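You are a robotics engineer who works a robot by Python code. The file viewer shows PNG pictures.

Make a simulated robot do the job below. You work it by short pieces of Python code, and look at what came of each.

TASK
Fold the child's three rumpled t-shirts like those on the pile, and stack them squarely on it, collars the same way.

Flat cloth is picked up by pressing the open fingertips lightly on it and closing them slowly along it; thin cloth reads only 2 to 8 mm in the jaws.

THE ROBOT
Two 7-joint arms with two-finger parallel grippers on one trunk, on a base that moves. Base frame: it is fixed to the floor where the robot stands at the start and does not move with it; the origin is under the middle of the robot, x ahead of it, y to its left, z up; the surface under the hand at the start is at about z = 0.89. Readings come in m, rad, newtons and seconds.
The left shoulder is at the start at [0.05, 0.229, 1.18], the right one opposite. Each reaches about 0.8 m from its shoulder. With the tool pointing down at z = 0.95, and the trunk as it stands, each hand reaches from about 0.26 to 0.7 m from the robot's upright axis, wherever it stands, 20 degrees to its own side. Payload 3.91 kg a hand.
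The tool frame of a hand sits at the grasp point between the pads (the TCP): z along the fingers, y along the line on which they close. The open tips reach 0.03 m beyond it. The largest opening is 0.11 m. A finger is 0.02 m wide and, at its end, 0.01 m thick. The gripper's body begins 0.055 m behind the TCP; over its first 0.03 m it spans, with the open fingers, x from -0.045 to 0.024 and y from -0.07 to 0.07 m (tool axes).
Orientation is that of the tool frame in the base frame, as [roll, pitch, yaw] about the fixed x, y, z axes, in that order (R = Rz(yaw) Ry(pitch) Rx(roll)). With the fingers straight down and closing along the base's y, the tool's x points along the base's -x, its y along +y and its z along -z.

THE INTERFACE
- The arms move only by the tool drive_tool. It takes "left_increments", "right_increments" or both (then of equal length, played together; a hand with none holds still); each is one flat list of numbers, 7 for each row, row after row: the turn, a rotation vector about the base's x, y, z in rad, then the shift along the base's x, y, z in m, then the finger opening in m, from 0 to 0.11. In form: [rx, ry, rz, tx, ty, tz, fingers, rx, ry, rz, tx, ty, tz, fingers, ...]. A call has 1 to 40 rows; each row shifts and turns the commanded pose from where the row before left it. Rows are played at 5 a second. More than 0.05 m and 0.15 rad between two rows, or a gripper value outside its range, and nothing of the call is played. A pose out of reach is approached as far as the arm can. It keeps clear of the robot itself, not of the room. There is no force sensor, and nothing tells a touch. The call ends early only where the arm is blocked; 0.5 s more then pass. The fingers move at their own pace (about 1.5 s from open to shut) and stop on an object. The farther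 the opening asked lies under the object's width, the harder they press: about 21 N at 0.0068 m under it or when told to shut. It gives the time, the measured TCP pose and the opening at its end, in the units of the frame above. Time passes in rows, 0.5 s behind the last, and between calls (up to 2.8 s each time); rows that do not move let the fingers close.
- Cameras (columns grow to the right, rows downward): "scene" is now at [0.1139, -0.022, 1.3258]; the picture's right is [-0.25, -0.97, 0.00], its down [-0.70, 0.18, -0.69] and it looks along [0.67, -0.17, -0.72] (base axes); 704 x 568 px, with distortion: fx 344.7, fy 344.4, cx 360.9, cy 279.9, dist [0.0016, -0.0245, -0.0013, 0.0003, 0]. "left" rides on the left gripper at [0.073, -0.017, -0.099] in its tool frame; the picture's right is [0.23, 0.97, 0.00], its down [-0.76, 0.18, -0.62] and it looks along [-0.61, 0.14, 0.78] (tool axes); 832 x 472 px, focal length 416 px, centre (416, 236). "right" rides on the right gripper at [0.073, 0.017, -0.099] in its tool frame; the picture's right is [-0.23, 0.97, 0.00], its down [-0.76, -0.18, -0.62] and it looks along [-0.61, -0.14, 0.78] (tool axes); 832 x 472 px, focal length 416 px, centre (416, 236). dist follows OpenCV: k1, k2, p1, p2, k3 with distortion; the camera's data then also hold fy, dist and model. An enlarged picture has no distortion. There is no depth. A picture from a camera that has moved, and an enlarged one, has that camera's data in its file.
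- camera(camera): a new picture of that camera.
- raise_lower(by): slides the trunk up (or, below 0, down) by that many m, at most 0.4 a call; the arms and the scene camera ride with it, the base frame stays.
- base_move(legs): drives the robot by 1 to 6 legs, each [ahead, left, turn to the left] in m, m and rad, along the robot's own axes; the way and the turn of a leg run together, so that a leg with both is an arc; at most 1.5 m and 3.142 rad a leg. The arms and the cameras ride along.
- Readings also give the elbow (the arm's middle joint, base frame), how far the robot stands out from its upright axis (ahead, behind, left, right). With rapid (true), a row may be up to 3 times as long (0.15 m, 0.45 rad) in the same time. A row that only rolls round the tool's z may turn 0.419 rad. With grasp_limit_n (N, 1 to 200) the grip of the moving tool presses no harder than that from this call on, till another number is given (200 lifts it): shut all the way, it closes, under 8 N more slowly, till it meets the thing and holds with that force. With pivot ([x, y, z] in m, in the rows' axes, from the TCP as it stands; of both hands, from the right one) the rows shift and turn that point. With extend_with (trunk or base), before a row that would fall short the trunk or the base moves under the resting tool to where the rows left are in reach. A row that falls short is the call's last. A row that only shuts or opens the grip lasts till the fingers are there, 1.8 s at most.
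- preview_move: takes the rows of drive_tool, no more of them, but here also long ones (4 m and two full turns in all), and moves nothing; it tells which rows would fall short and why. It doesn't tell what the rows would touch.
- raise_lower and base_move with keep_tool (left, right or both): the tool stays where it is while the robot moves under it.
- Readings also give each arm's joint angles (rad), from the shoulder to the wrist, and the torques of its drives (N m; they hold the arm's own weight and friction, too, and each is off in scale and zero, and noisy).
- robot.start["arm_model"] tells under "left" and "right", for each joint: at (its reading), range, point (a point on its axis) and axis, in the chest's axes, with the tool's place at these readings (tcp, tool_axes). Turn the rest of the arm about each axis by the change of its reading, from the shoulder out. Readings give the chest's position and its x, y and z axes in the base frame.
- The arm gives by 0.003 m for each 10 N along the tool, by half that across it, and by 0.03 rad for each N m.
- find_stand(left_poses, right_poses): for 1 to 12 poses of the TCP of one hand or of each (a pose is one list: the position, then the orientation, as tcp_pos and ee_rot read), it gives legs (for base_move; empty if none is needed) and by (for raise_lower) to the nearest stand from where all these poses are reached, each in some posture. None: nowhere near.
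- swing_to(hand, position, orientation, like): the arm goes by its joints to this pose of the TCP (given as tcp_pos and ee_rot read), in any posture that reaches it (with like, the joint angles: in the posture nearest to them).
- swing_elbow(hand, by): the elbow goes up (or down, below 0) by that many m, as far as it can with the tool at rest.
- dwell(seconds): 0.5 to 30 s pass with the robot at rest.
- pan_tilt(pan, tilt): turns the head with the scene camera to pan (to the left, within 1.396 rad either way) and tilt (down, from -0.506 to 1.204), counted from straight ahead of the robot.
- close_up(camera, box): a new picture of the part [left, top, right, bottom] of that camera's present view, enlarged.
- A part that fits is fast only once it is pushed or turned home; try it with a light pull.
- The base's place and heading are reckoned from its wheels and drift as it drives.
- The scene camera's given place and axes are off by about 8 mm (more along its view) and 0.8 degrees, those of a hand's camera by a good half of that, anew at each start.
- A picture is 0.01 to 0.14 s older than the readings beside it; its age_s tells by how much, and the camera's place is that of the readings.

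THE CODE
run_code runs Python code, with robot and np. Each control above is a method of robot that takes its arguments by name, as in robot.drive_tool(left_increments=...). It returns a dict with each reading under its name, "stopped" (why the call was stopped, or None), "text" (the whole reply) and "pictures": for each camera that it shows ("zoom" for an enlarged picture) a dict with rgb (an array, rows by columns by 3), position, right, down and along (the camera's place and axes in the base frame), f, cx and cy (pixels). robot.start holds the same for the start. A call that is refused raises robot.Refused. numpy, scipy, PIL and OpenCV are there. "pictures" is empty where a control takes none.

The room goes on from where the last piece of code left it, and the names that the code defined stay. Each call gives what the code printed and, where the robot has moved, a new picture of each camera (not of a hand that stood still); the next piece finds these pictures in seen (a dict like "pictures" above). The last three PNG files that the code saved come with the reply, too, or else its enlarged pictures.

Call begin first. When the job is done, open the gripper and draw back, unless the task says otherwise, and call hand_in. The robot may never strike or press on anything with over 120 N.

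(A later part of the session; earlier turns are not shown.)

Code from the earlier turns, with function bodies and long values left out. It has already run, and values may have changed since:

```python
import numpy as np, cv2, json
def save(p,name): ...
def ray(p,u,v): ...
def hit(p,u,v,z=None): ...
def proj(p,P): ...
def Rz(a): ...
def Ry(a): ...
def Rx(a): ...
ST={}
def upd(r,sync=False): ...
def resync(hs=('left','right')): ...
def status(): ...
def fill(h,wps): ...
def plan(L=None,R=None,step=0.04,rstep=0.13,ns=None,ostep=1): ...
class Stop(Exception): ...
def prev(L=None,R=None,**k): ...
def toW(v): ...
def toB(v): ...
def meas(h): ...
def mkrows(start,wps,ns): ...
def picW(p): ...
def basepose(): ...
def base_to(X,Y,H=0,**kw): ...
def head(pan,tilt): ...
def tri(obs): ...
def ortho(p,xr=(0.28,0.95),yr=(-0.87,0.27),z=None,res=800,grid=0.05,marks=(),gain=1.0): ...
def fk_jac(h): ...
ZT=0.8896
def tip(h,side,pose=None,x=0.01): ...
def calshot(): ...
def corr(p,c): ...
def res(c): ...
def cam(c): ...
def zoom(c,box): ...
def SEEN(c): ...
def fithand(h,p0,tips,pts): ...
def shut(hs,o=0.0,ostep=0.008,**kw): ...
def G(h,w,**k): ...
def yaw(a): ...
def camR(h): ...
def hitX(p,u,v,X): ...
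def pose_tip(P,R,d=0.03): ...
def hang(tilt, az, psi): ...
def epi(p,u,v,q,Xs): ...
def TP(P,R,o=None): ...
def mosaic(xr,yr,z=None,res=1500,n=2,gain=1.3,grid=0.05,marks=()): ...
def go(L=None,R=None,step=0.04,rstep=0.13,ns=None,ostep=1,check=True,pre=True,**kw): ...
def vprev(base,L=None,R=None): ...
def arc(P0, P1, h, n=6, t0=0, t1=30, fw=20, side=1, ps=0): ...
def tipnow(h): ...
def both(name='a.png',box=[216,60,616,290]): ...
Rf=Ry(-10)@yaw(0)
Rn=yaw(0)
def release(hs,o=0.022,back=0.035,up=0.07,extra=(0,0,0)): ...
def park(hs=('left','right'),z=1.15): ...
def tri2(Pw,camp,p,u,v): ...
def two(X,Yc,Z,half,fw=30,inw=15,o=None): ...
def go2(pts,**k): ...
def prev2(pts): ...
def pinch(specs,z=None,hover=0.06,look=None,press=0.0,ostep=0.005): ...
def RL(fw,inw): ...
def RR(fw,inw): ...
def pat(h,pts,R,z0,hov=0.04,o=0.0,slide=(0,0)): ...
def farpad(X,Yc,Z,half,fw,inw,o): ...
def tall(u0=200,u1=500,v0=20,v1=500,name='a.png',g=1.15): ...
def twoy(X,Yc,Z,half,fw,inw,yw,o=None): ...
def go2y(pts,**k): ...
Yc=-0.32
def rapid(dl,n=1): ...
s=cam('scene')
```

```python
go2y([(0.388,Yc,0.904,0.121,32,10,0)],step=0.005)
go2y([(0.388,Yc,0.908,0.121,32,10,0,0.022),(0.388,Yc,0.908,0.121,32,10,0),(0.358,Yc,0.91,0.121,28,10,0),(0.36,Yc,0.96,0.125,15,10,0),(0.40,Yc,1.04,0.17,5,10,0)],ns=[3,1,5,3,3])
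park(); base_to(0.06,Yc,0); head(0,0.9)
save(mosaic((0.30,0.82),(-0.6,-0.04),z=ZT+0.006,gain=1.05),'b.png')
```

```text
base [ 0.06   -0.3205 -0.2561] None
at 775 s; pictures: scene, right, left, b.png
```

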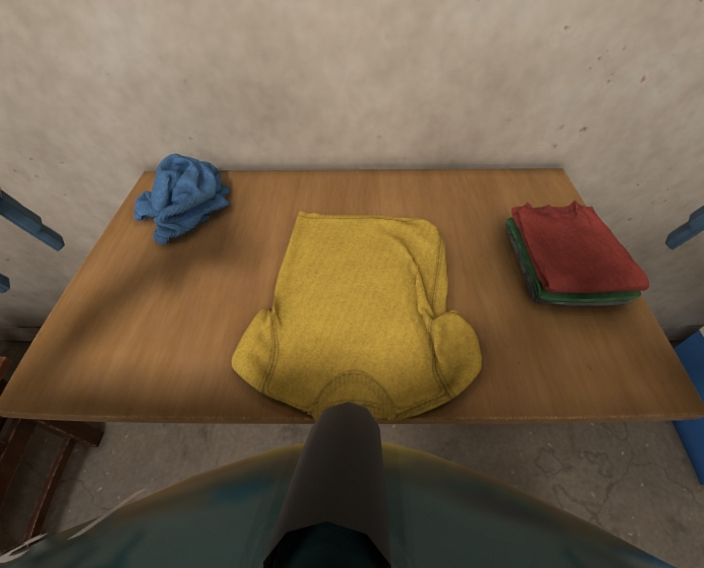

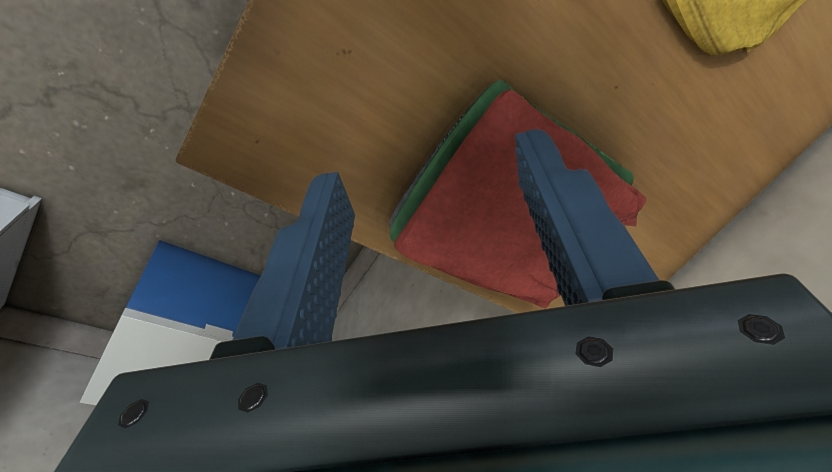

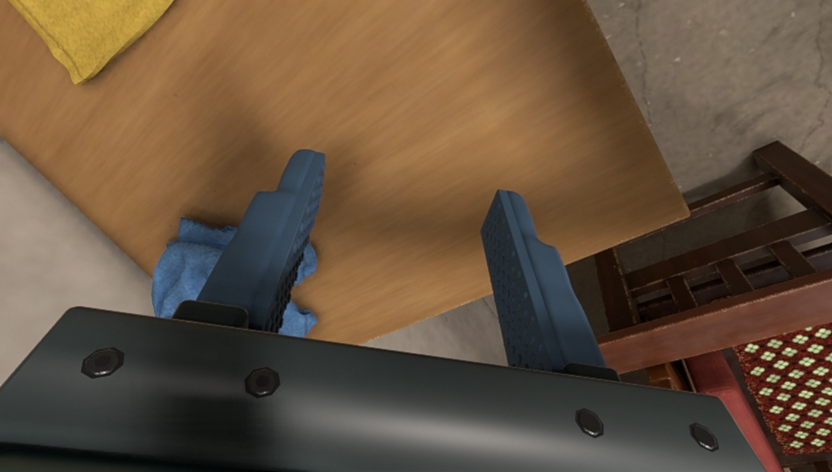

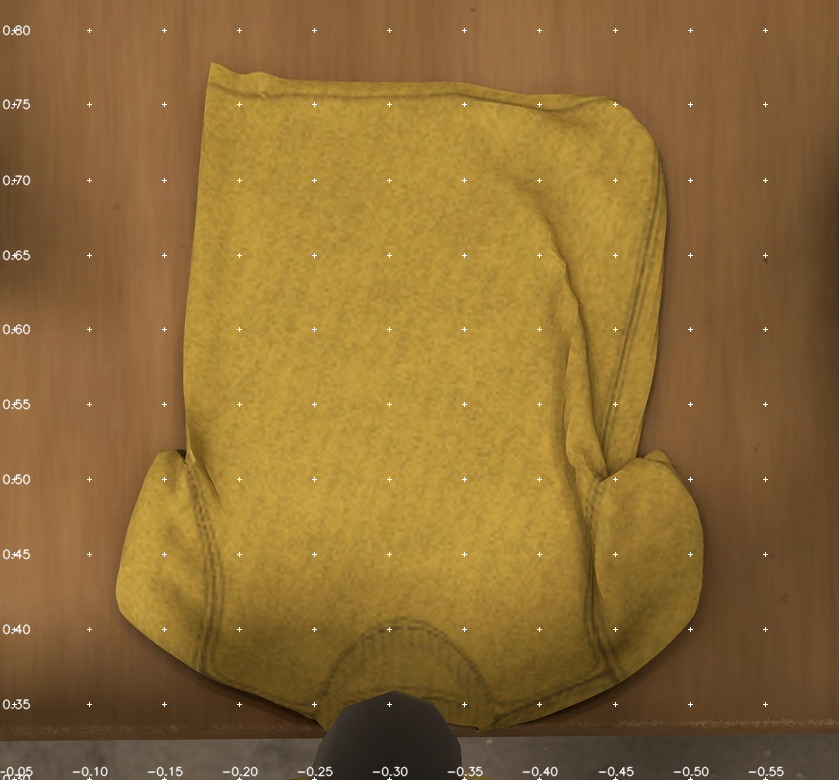

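```python
base_to(0.125,-0.355,-10); upd(robot.raise_lower(by=1.23-ST['chest position'][2]),True); head(0.17,0.92)
go(L=[TP([0.53,-0.15,1.0],yaw(0),0.0),TP([0.53,-0.2,0.93],yaw(0),0.0),TP([0.53,-0.2,ZT+0.002],yaw(0))],step=[0.04,0.03,0.008])
G('right',[TP([0.49,-0.56,1.03],yaw(-30),0.05)])
pinch({'right':((0.495,-0.47),(0.6,-0.8),yaw(37),0.045)},hover=0.05,press=-0.002)
T=tipnow('right')
G('right',[TP(T+[0,-0.012,0.03],yaw(37)),TP(T+[0.008,-0.04,0.03],yaw(37))],step=0.006)
save(np.clip(zoom('scene',[330,200,540,400])['rgb']*1.1,0,255).astype(np.uint8),'a.png')
```

```text
base [  0.1236  -0.3586 -10.2255] None
pinch {'right': (0.0027, array([-0.001 ,  0.0007,  0.0017]))}
at 794 s; pictures: scene, right, left, a.png
```

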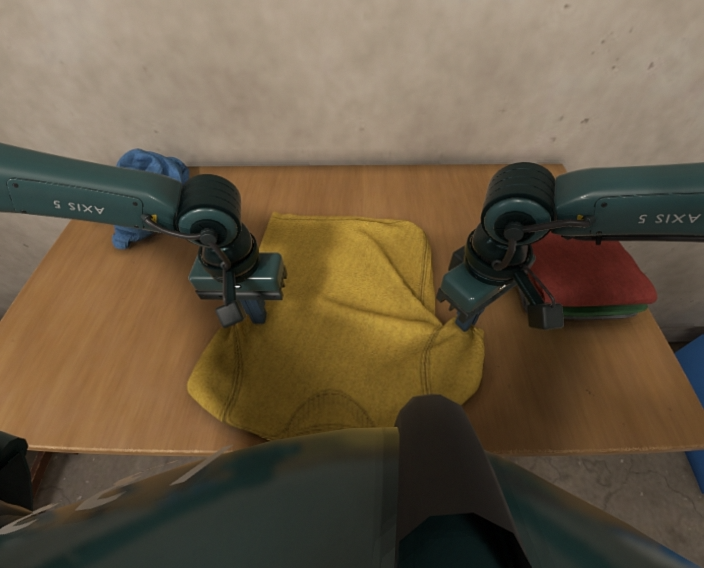

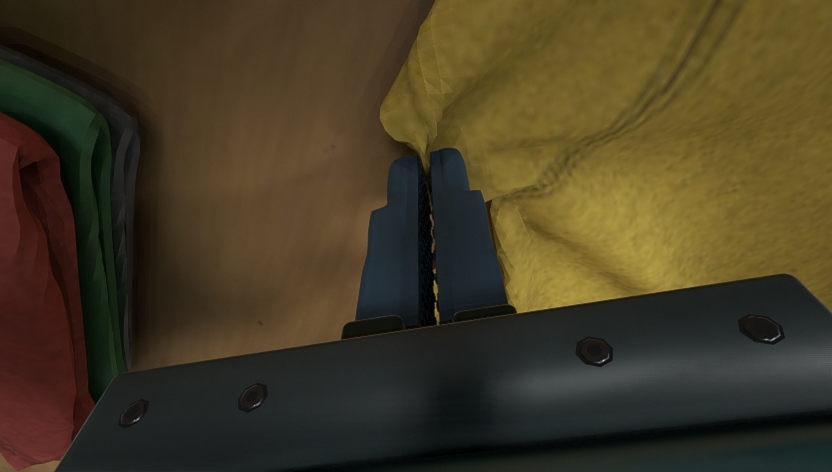

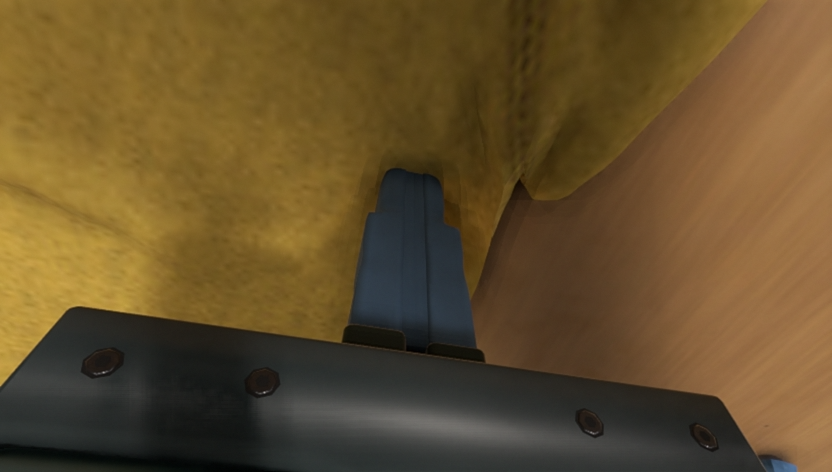

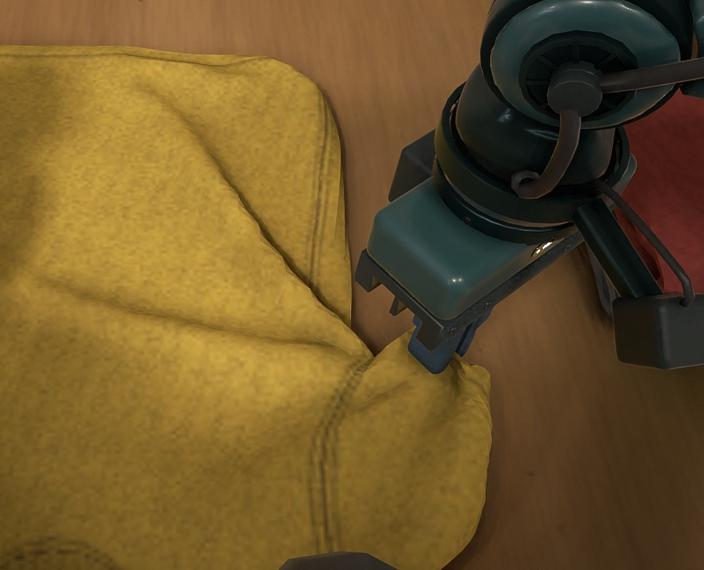

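```python
G('left',[TP([0.53,-0.2,0.96],yaw(0),0.02),TP([0.66,-0.3,1.0],Rf,0.045),TP([0.725,-0.474,0.97],Rf,0.045)],step=0.03)
pinch({'left':((0.725,-0.452),(0,-1),Rf,0.045)},hover=0.04,press=-0.001)
TL=tipnow('left'); TR=tipnow('right'); print(TL,TR)
go(L=[TP(TL+[0.005,0.005,0.05],Rf),TP([0.742,-0.455,0.975],Rf)],R=[TP([0.50,-0.50,0.95],yaw(20)),TP([0.488,-0.49,0.995],yaw(10))],step=0.012)
save(np.clip(zoom('scene',[290,170,540,400])['rgb']*1.1,0,255).astype(np.uint8),'a.png')
```

```text
pinch {'left': (0.0023, array([-0.0009, -0.001 ,  0.0011]))}
[ 0.725  -0.455   0.8928] [ 0.5048 -0.5124  0.9221]
at 805 s; pictures: scene, right, left, a.png
```

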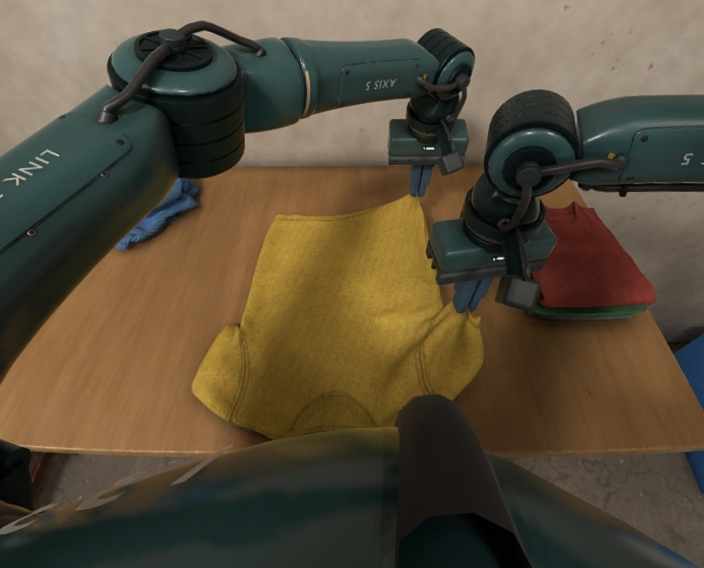

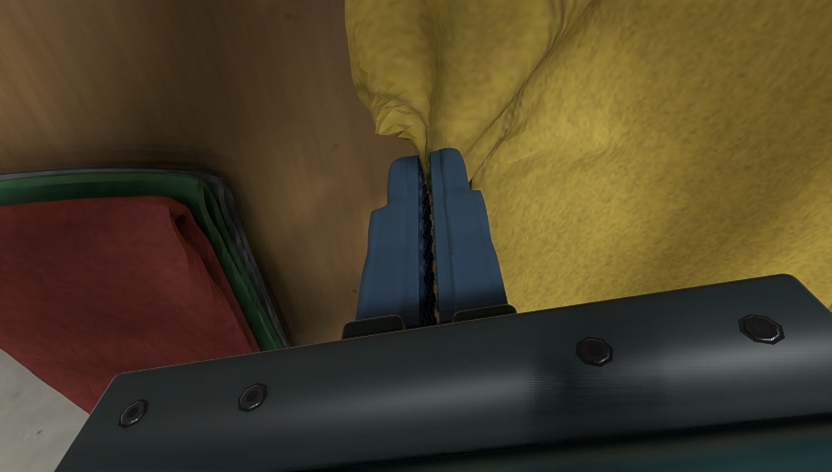

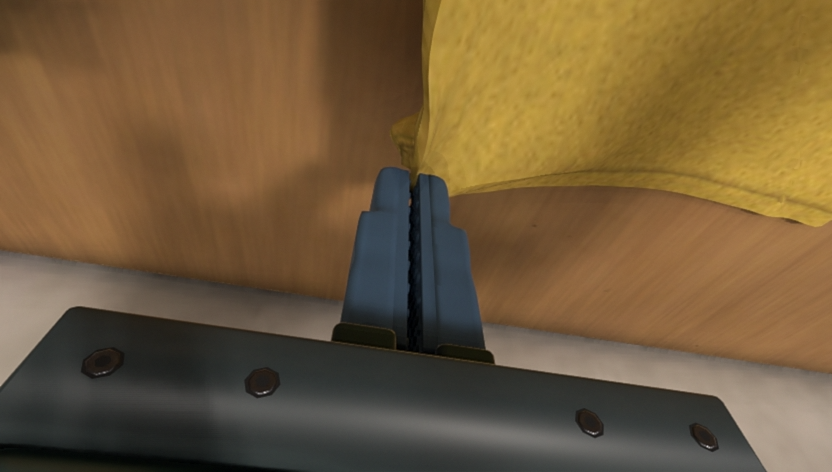

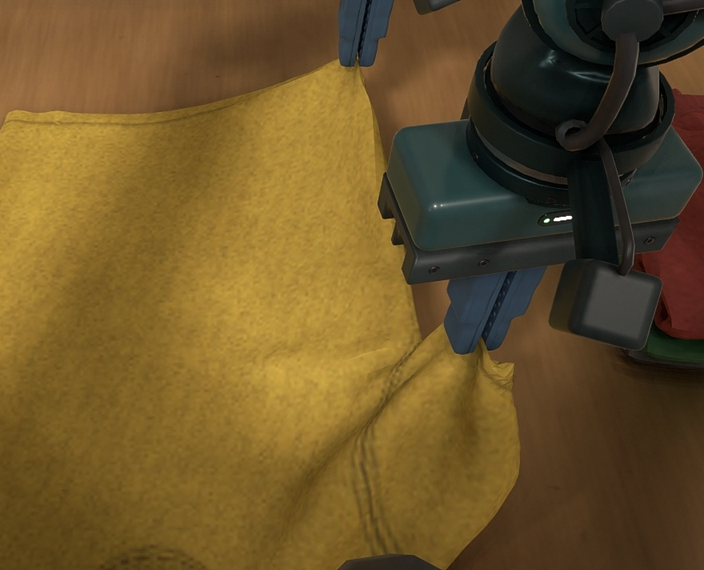

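```python
go(L=[TP([0.742,-0.47,0.935],Rf),TP([0.742,-0.478,0.897],Rf)],R=[TP([0.492,-0.512,0.94],yaw(20)),TP([0.497,-0.523,0.90],yaw(30))],step=0.01)
release(['left','right'],o=0.022,back=0.015,extra=np.array([0,-0.015,0]))
go(R=[([0.45,-0.55,1.05],yaw(-10))],L=[([0.66,-0.2,1.08],yaw(0))]); park()
save(mosaic((0.30,0.82),(-0.6,-0.08),z=ZT+0.006,gain=1.05),'b.png')
```

```text
at 815 s; pictures: scene, right, left, b.png
```

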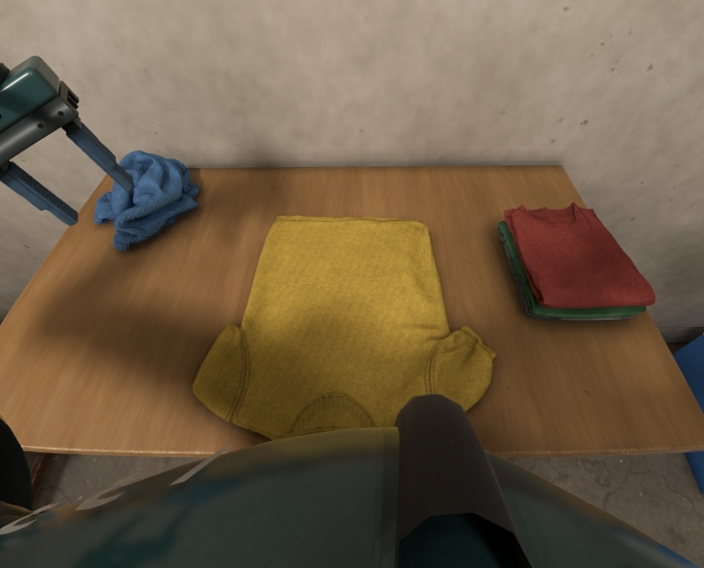

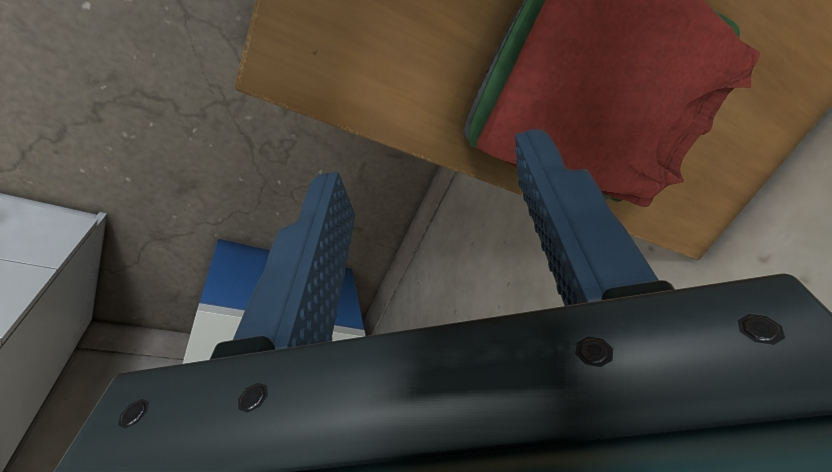

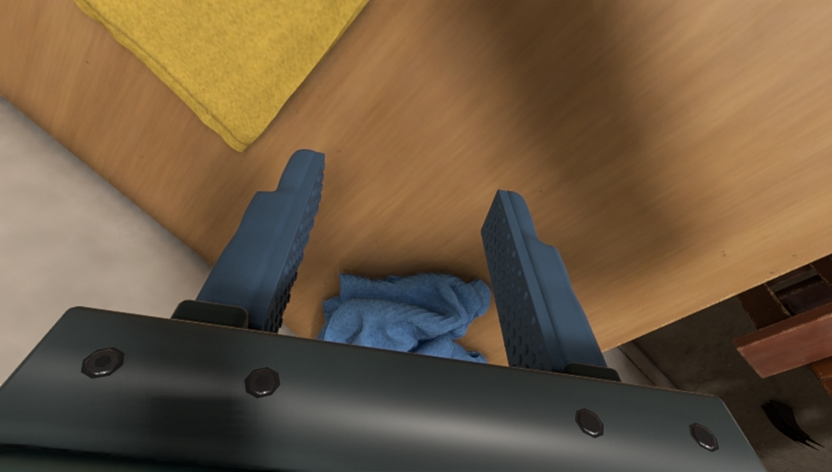

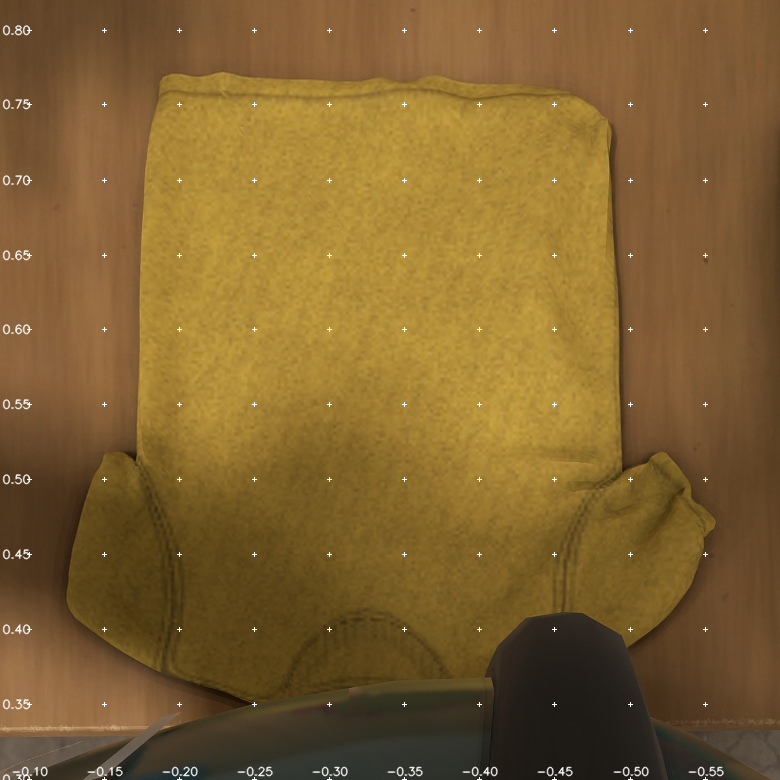

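```python
go(L=[TP([0.68,-0.25,1.05],Rf,0.042),TP([0.73,-0.488,0.98],Rf)],R=[TP([0.425,-0.56,1.05],Rn,0.045),TP([0.425,-0.5375,0.98],Rn)])
pinch({'left':((0.73,-0.467),(0,-1),Rf,0.042),'right':((0.425,-0.515),(0,-1),Rn,0.045)},hover=0.04)
far=arc([0.73,-0.467,0.895],[0.73,-0.377,0.907],0.043,n=8,fw=10,t1=33,side=-1)[1:]
near=arc([0.425,-0.515,0.895],[0.422,-0.315,0.912],0.09,n=8,fw=0,t1=18,side=-1)[1:]
go(L=far,R=near,step=0.014)
s=cam('scene'); print(ST['left_opening'],ST['right_opening'])
```

```text
pinch {'left': (0.0028, array([-0.0028,  0.0005,  0.0034])), 'right': (0.0031, array([-0.0001,  0.0011,  0.0021]))}
0.0027 0.0031
at 829 s; pictures: scene, right, left
```

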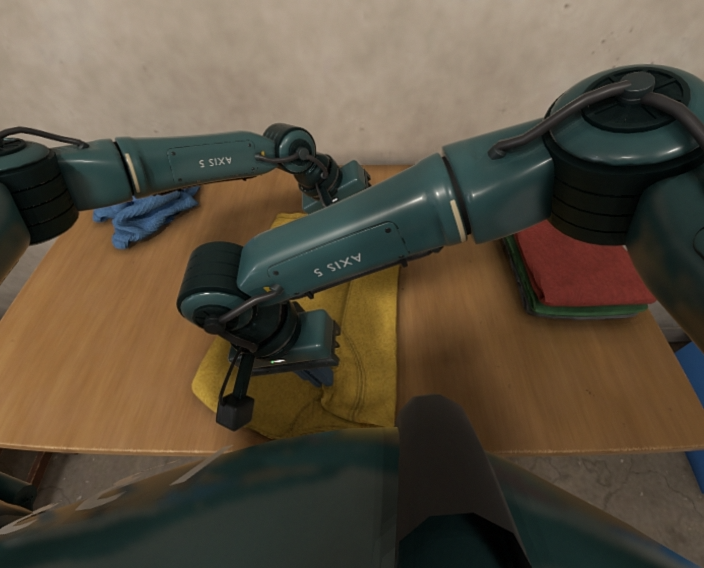

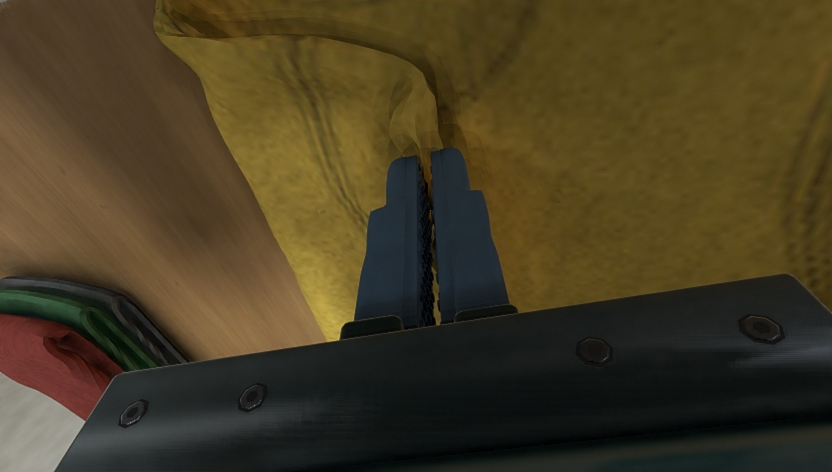

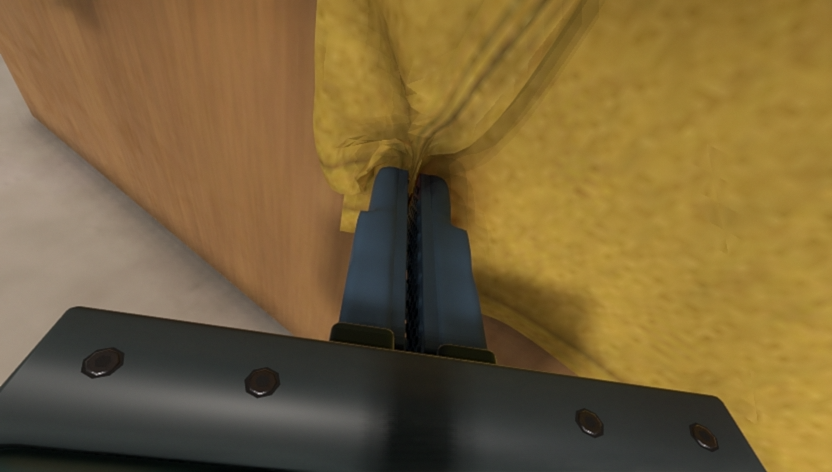

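```python
def release2(near_h,far_h,sgn):
    # sgn: direction in Y in which the flap's free edge points
    release([far_h],o=0.018,back=0.02,extra=np.array([0,sgn*0.012,0]))
    T=tipnow(near_h)
    G(near_h,[TP(T+[0,0,0.003],Rx(-sgn*15)@yaw(0),0.018),TP(T+[0,0,0.003],Rx(-sgn*15)@yaw(0)),TP(T+[0,sgn*0.015,0.02],Rx(-sgn*8)@yaw(0)),TP(T+[0,sgn*0.01,0.08],yaw(0))],ns=[3,1,4,3])
release2('right','left',1)
go(R=[([0.45,-0.5,1.05],yaw(-10))],L=[([0.66,-0.2,1.08],yaw(0))]); park()
base_to(0.125,-0.30,10); head(-0.17,0.92)
save(mosaic((0.30,0.82),(-0.52,-0.08),z=ZT+0.008,gain=1.05),'b.png')
```

```text
base [ 0.1284 -0.2998 10.5155] None
at 842 s; pictures: scene, right, left, b.png
```

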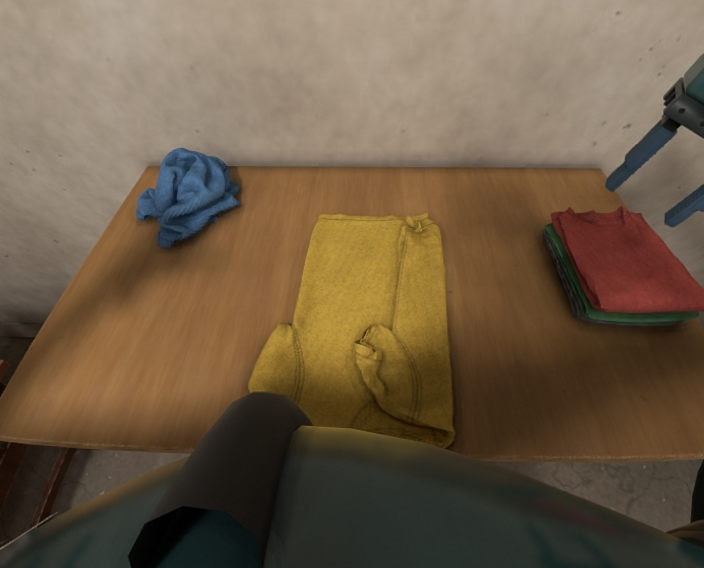

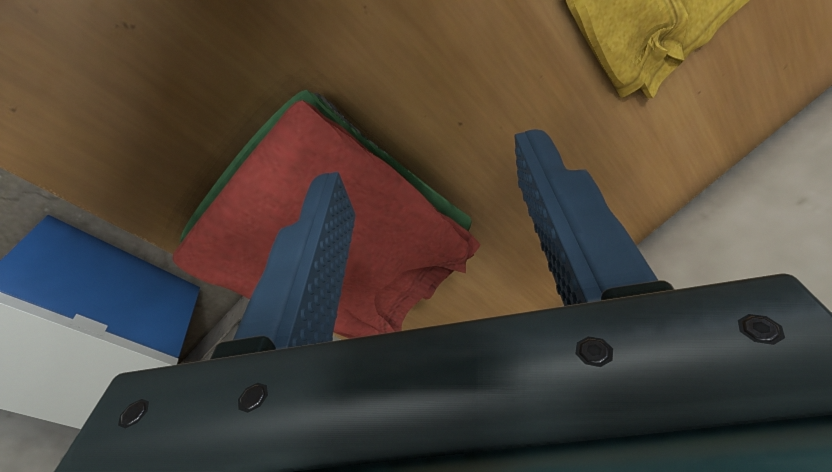

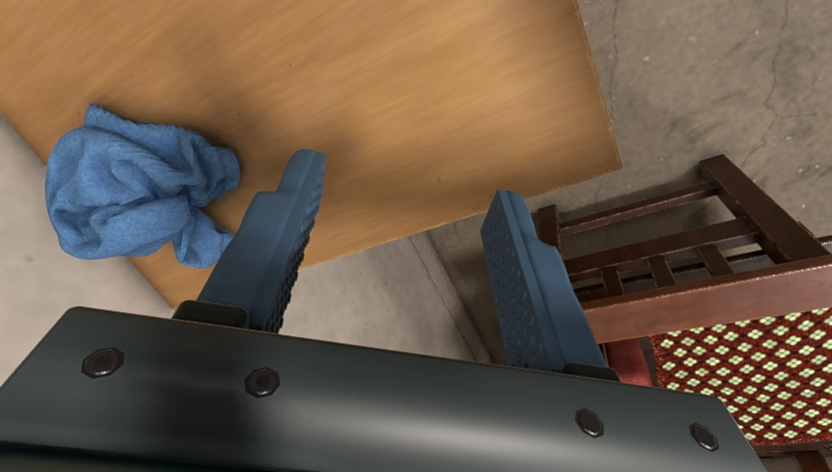

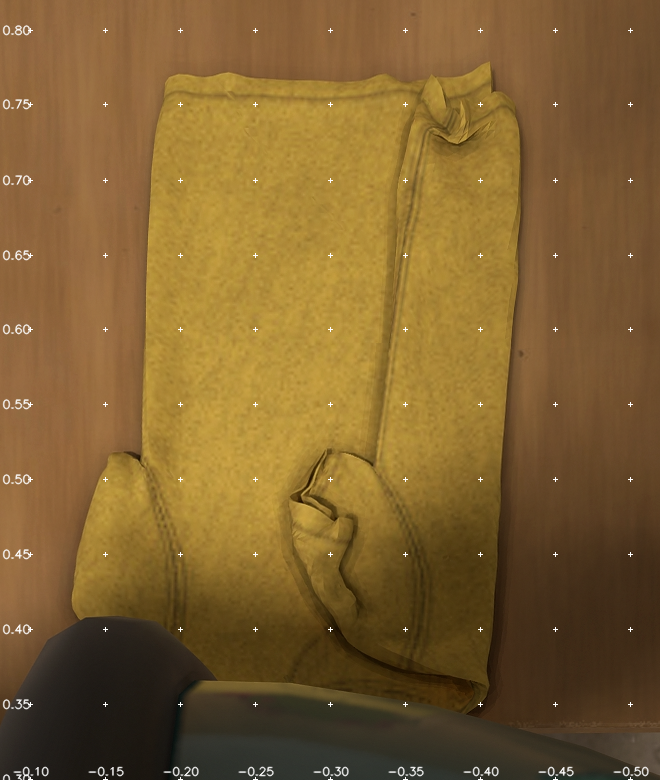

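```python
zs1=zoom('scene',[335,305,435,410]); zs2=zoom('scene',[375,190,465,262])
go(L=[TP([0.46,-0.1,1.03],RL(0,40),0.11),TP([0.46,-0.235,0.945],RL(0,62),0.11)],R=[TP([0.70,-0.55,1.05],RR(10,40),0.11),TP([0.745,-0.44,0.945],RR(10,55),0.11)])
zl=zoom('left',[250,0,600,198]); zr=zoom('right',[270,0,620,198])
save(np.clip(np.vstack([zl['rgb'],zr['rgb']])*1.2,0,255).astype(np.uint8),'a.png'); save(np.clip(np.vstack([zs1['rgb'],zs2['rgb']])*1.1,0,255).astype(np.uint8),'b.png')
```

```text
at 845 s; pictures: scene, right, left, a.png, b.png
```

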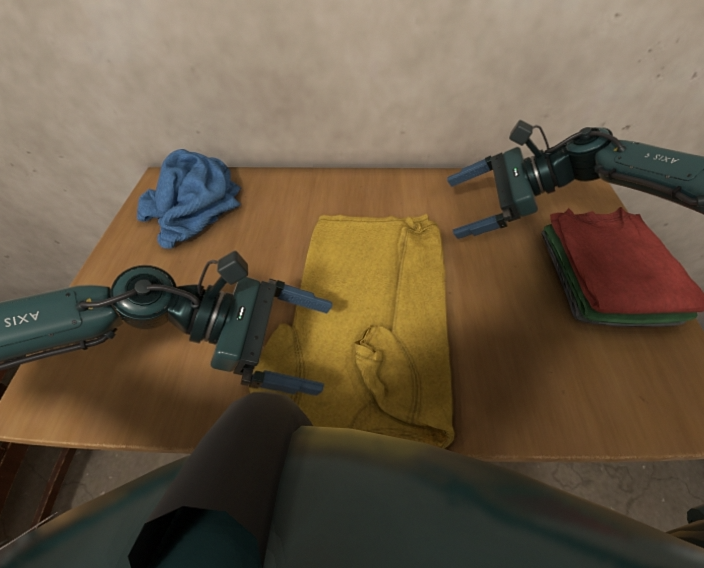

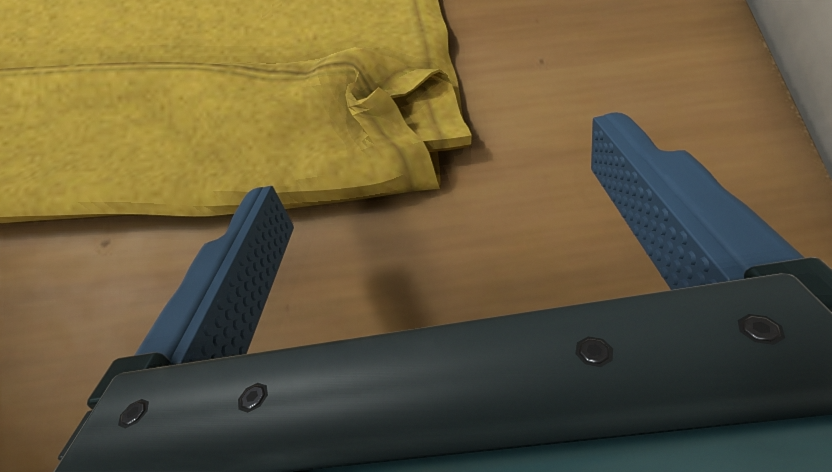

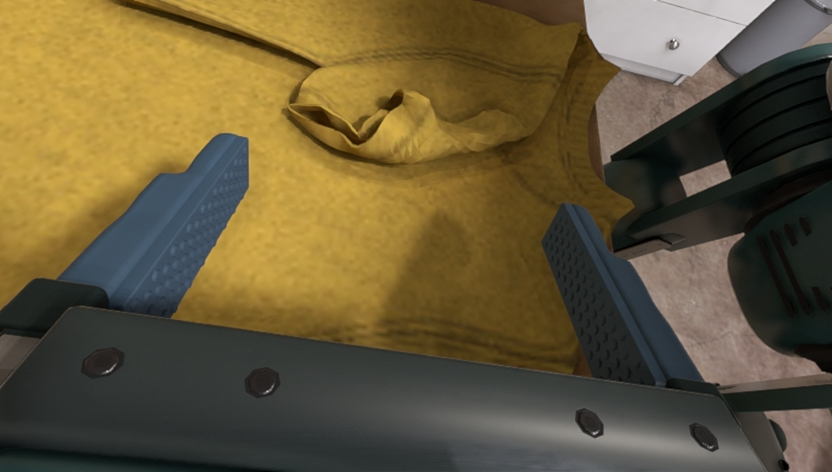

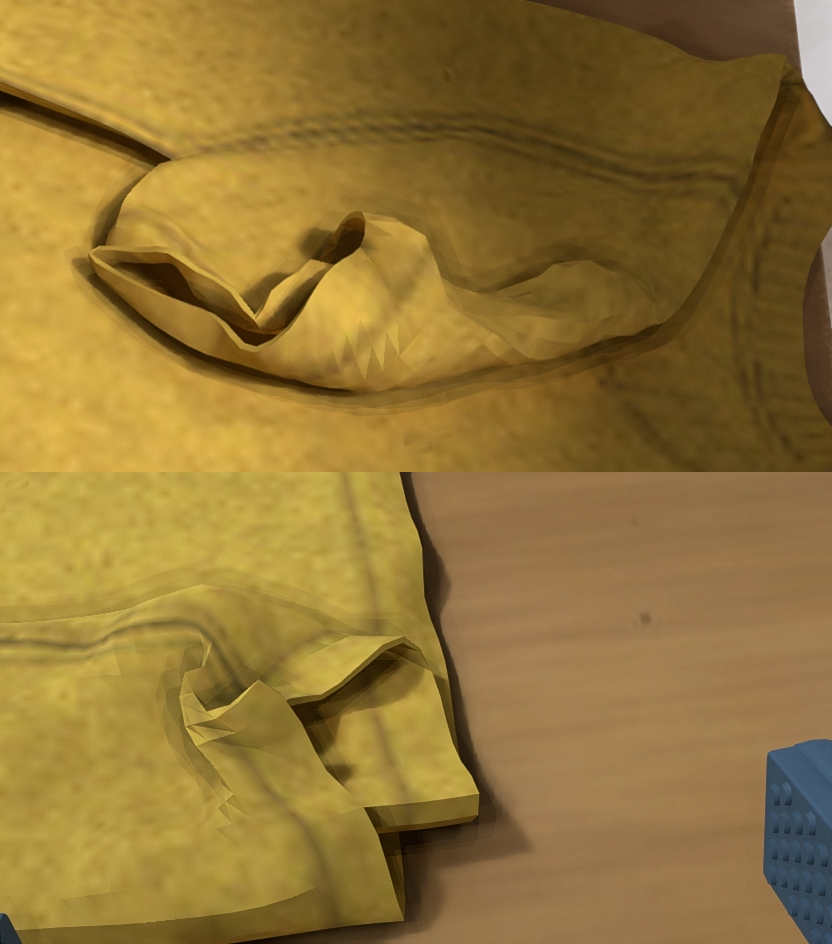

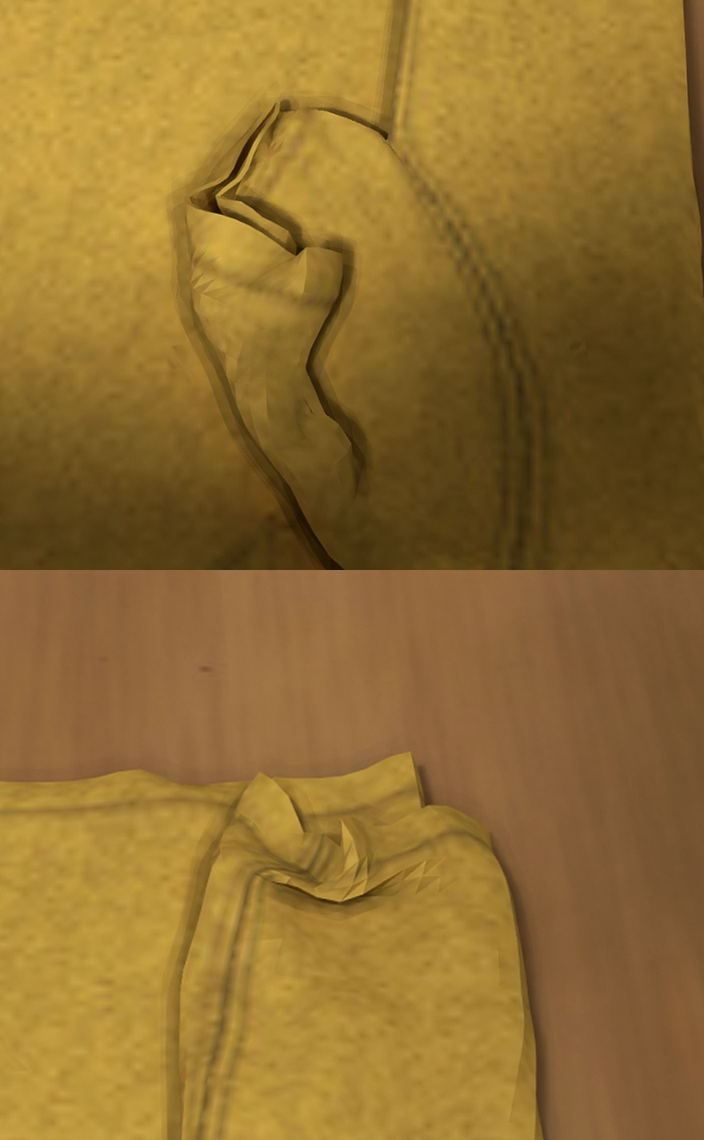

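```python
A,e=tri([(zs1,300,253),(zl,364,218)]); print('tip',A,e, tri([(zs1,340,252),(zl,358,213)]), tri([(zs1,278,103),(zl,92,250)]),tri([(zs1,390,138),(zl,172,160)]))
B,e=tri([(zs2,343,251),(zr,258,209)]); print('hem',B,e, tri([(zs2,260,202),(zr,403,167)]),tri([(zs2,340,331),(zr,186,250)]),tri([(zs2,410,183),(zr,478,325)]),tri([(zs2,490,265),(zr,403,446)]))
```

```text
tip [ 0.4629 -0.3045  0.9212] [0.0013, 0.0013] (array([ 0.4653, -0.3142,  0.9136]), [0.0006, 0.0006]) (array([ 0.5161, -0.2977,  0.9037]), [0.0001, 0.0001]) (array([ 0.5066, -0.3291,  0.9007]), [0.0008, 0.0008])
hem [ 0.7297 -0.3835  0.9188] [0.0, 0.0] (array([ 0.7607, -0.367 ,  0.9055]), [0.0006, 0.0006]) (array([ 0.7143, -0.3829,  0.9077]), [0.0004, 0.0004]) (array([ 0.7695, -0.4052,  0.9049]), [0.0004, 0.0004]) (array([ 0.7518, -0.4247,  0.8946]), [0.0002, 0.0002])
at 845 s; pictures: none, as the robot has not moved
```

```python
Rh=RR(8,0)
go(L=[TP([0.457,-0.27,0.99],yaw(20),0.035),TP([0.457,-0.306,0.95],yaw(0),0.035),TP([0.457,-0.306,0.907],yaw(0))],R=[TP([0.73,-0.42,0.99],RR(8,20),0.036),TP([0.724,-0.381,0.95],Rh,0.036),TP([0.724,-0.381,0.9065],Rh)],step=[0.04,0.03,0.008])
shut(['left','right'],ostep=0.006)
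go(L=[TP([0.455,-0.295,0.925],yaw(0)),TP([0.448,-0.265,0.925],yaw(0)),TP([0.447,-0.258,0.908],yaw(0))],R=[TP([0.733,-0.375,0.92],Rh),TP([0.752,-0.358,0.918],Rh),TP([0.755,-0.355,0.905],Rh)],step=0.008)
both(box=[116,0,716,340])
```

```text
open [0.0025, 0.0022]
at 856 s; pictures: scene, right, left, a.png
```

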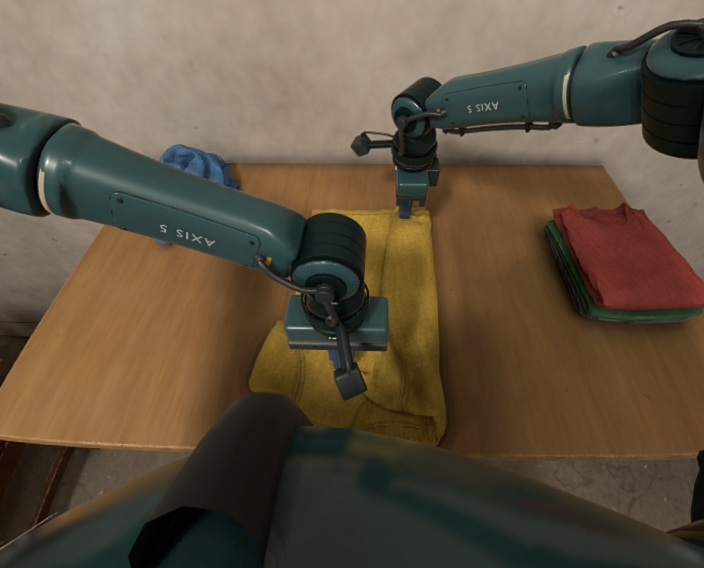

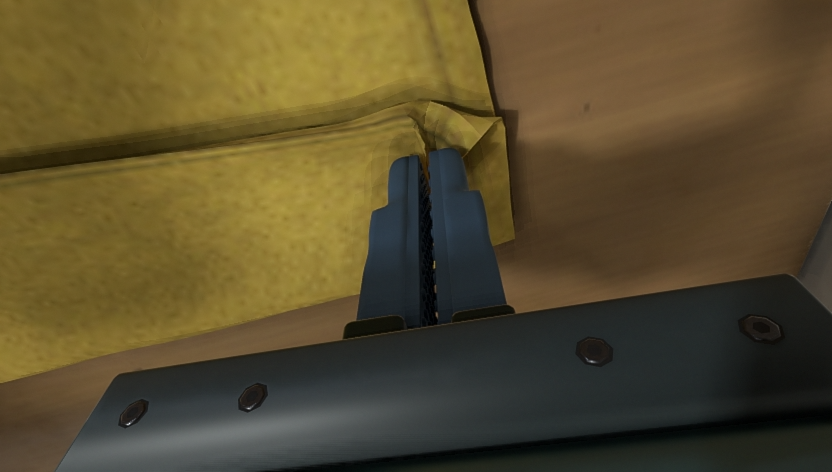

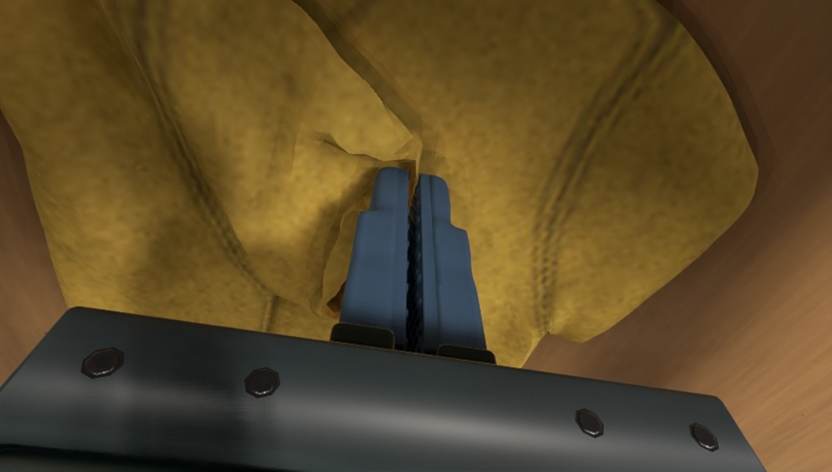

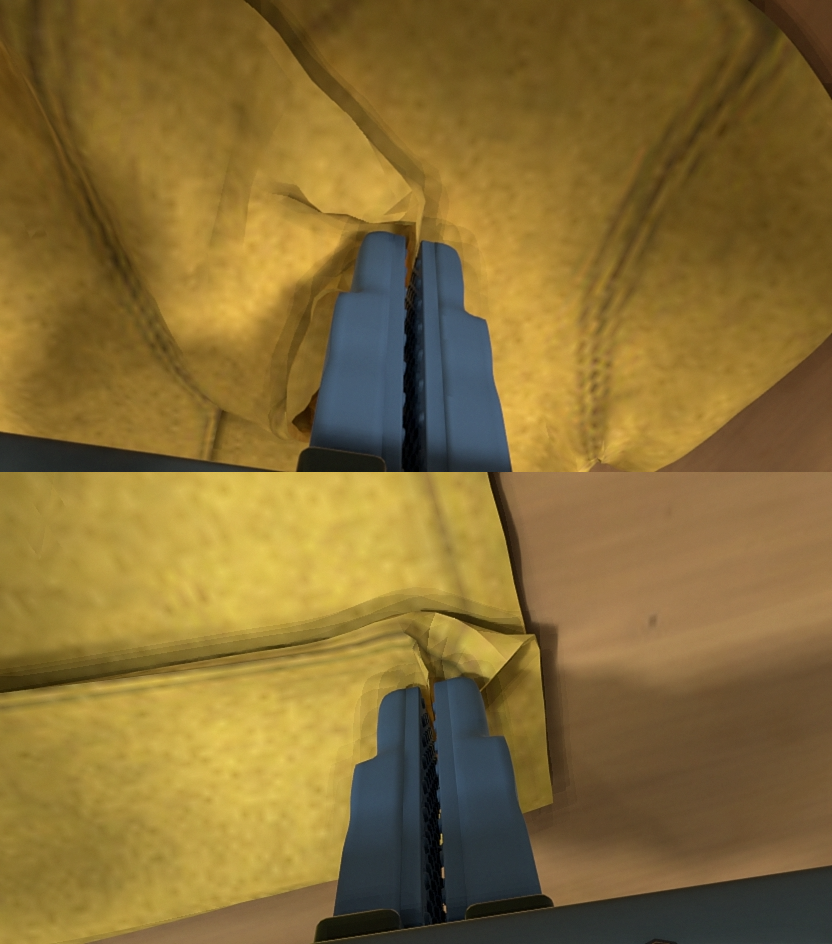

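```python
status()
import inspect
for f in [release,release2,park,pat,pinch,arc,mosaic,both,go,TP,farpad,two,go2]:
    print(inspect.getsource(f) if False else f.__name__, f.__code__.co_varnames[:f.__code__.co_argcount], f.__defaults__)
p=cam('scene'); save(p['rgb'],'s.png')
p=cam('left'); save(p['rgb'],'l.png')
p=cam('right'); save(p['rgb'],'r.png')
```

```text
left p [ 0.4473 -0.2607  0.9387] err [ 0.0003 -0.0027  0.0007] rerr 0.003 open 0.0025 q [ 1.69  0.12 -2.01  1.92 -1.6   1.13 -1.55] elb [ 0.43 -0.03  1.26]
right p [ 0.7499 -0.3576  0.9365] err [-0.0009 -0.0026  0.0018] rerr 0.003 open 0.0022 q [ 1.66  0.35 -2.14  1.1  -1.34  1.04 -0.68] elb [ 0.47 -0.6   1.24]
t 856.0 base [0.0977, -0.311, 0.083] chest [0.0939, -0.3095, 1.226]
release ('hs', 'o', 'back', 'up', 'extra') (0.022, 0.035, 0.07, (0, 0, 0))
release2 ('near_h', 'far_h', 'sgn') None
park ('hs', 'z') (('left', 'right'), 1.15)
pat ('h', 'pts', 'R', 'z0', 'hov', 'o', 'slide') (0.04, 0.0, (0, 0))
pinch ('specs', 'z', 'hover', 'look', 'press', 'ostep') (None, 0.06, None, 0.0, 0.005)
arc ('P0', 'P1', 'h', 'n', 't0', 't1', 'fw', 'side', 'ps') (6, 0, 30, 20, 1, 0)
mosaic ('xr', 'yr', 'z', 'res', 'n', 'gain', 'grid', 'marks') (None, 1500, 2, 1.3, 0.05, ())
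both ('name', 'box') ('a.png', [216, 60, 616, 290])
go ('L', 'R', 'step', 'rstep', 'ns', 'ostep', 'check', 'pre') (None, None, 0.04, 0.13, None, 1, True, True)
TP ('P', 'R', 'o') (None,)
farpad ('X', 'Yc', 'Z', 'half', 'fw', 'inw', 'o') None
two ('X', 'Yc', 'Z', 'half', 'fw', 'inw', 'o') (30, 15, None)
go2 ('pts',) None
at 856 s; pictures: s.png, l.png, r.png
```

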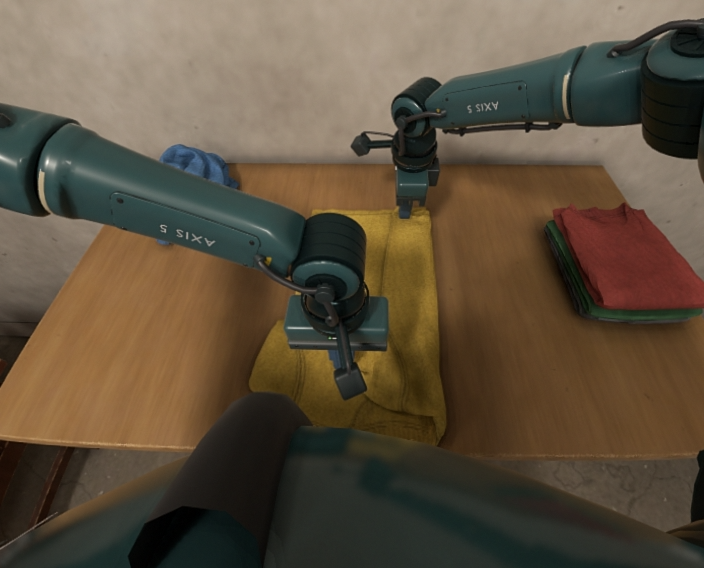

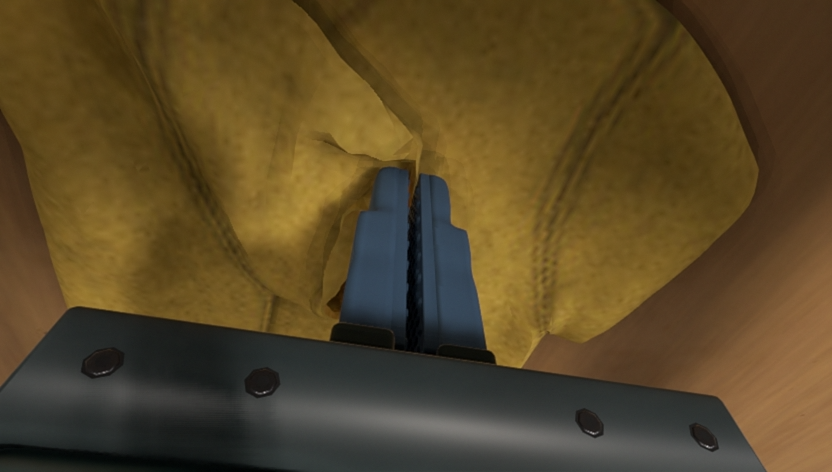

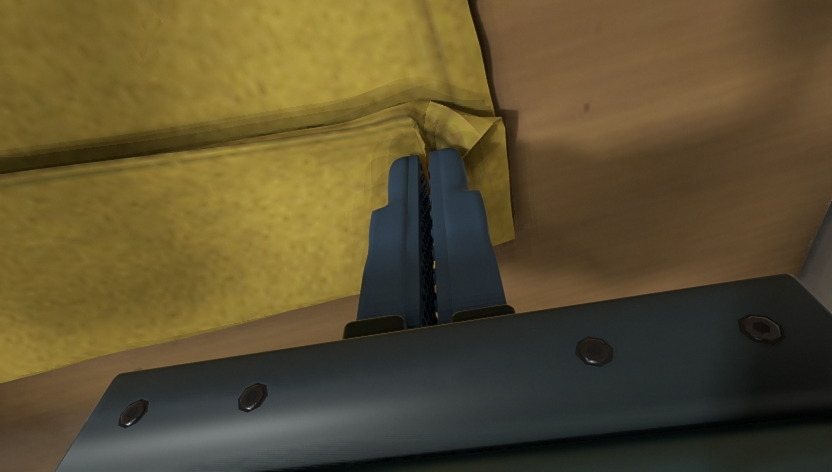

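```python
pl=tipnow('left'); pr=tipnow('right'); print(pl,pr)
go(L=[TP(pl,yaw(0),0.02)],R=[TP(pr,Rh,0.02)],ostep=0.005)
go(L=[TP(pl+[0,0.004,0.03],yaw(0),0.025),TP(pl+[0,0.004,0.09],yaw(0),0.03)],R=[TP(pr+[0,0.004,0.03],Rh,0.025),TP(pr+[0,0.004,0.09],Rh,0.03)])
park()
m=mosaic((0.30,0.85),(-0.55,-0.05))
```

```text
[ 0.447 -0.258  0.908] [ 0.755 -0.355  0.905]
at 861 s; pictures: scene, right, left, 904_zoom.png, 905_zoom.png, 906_zoom.png
```

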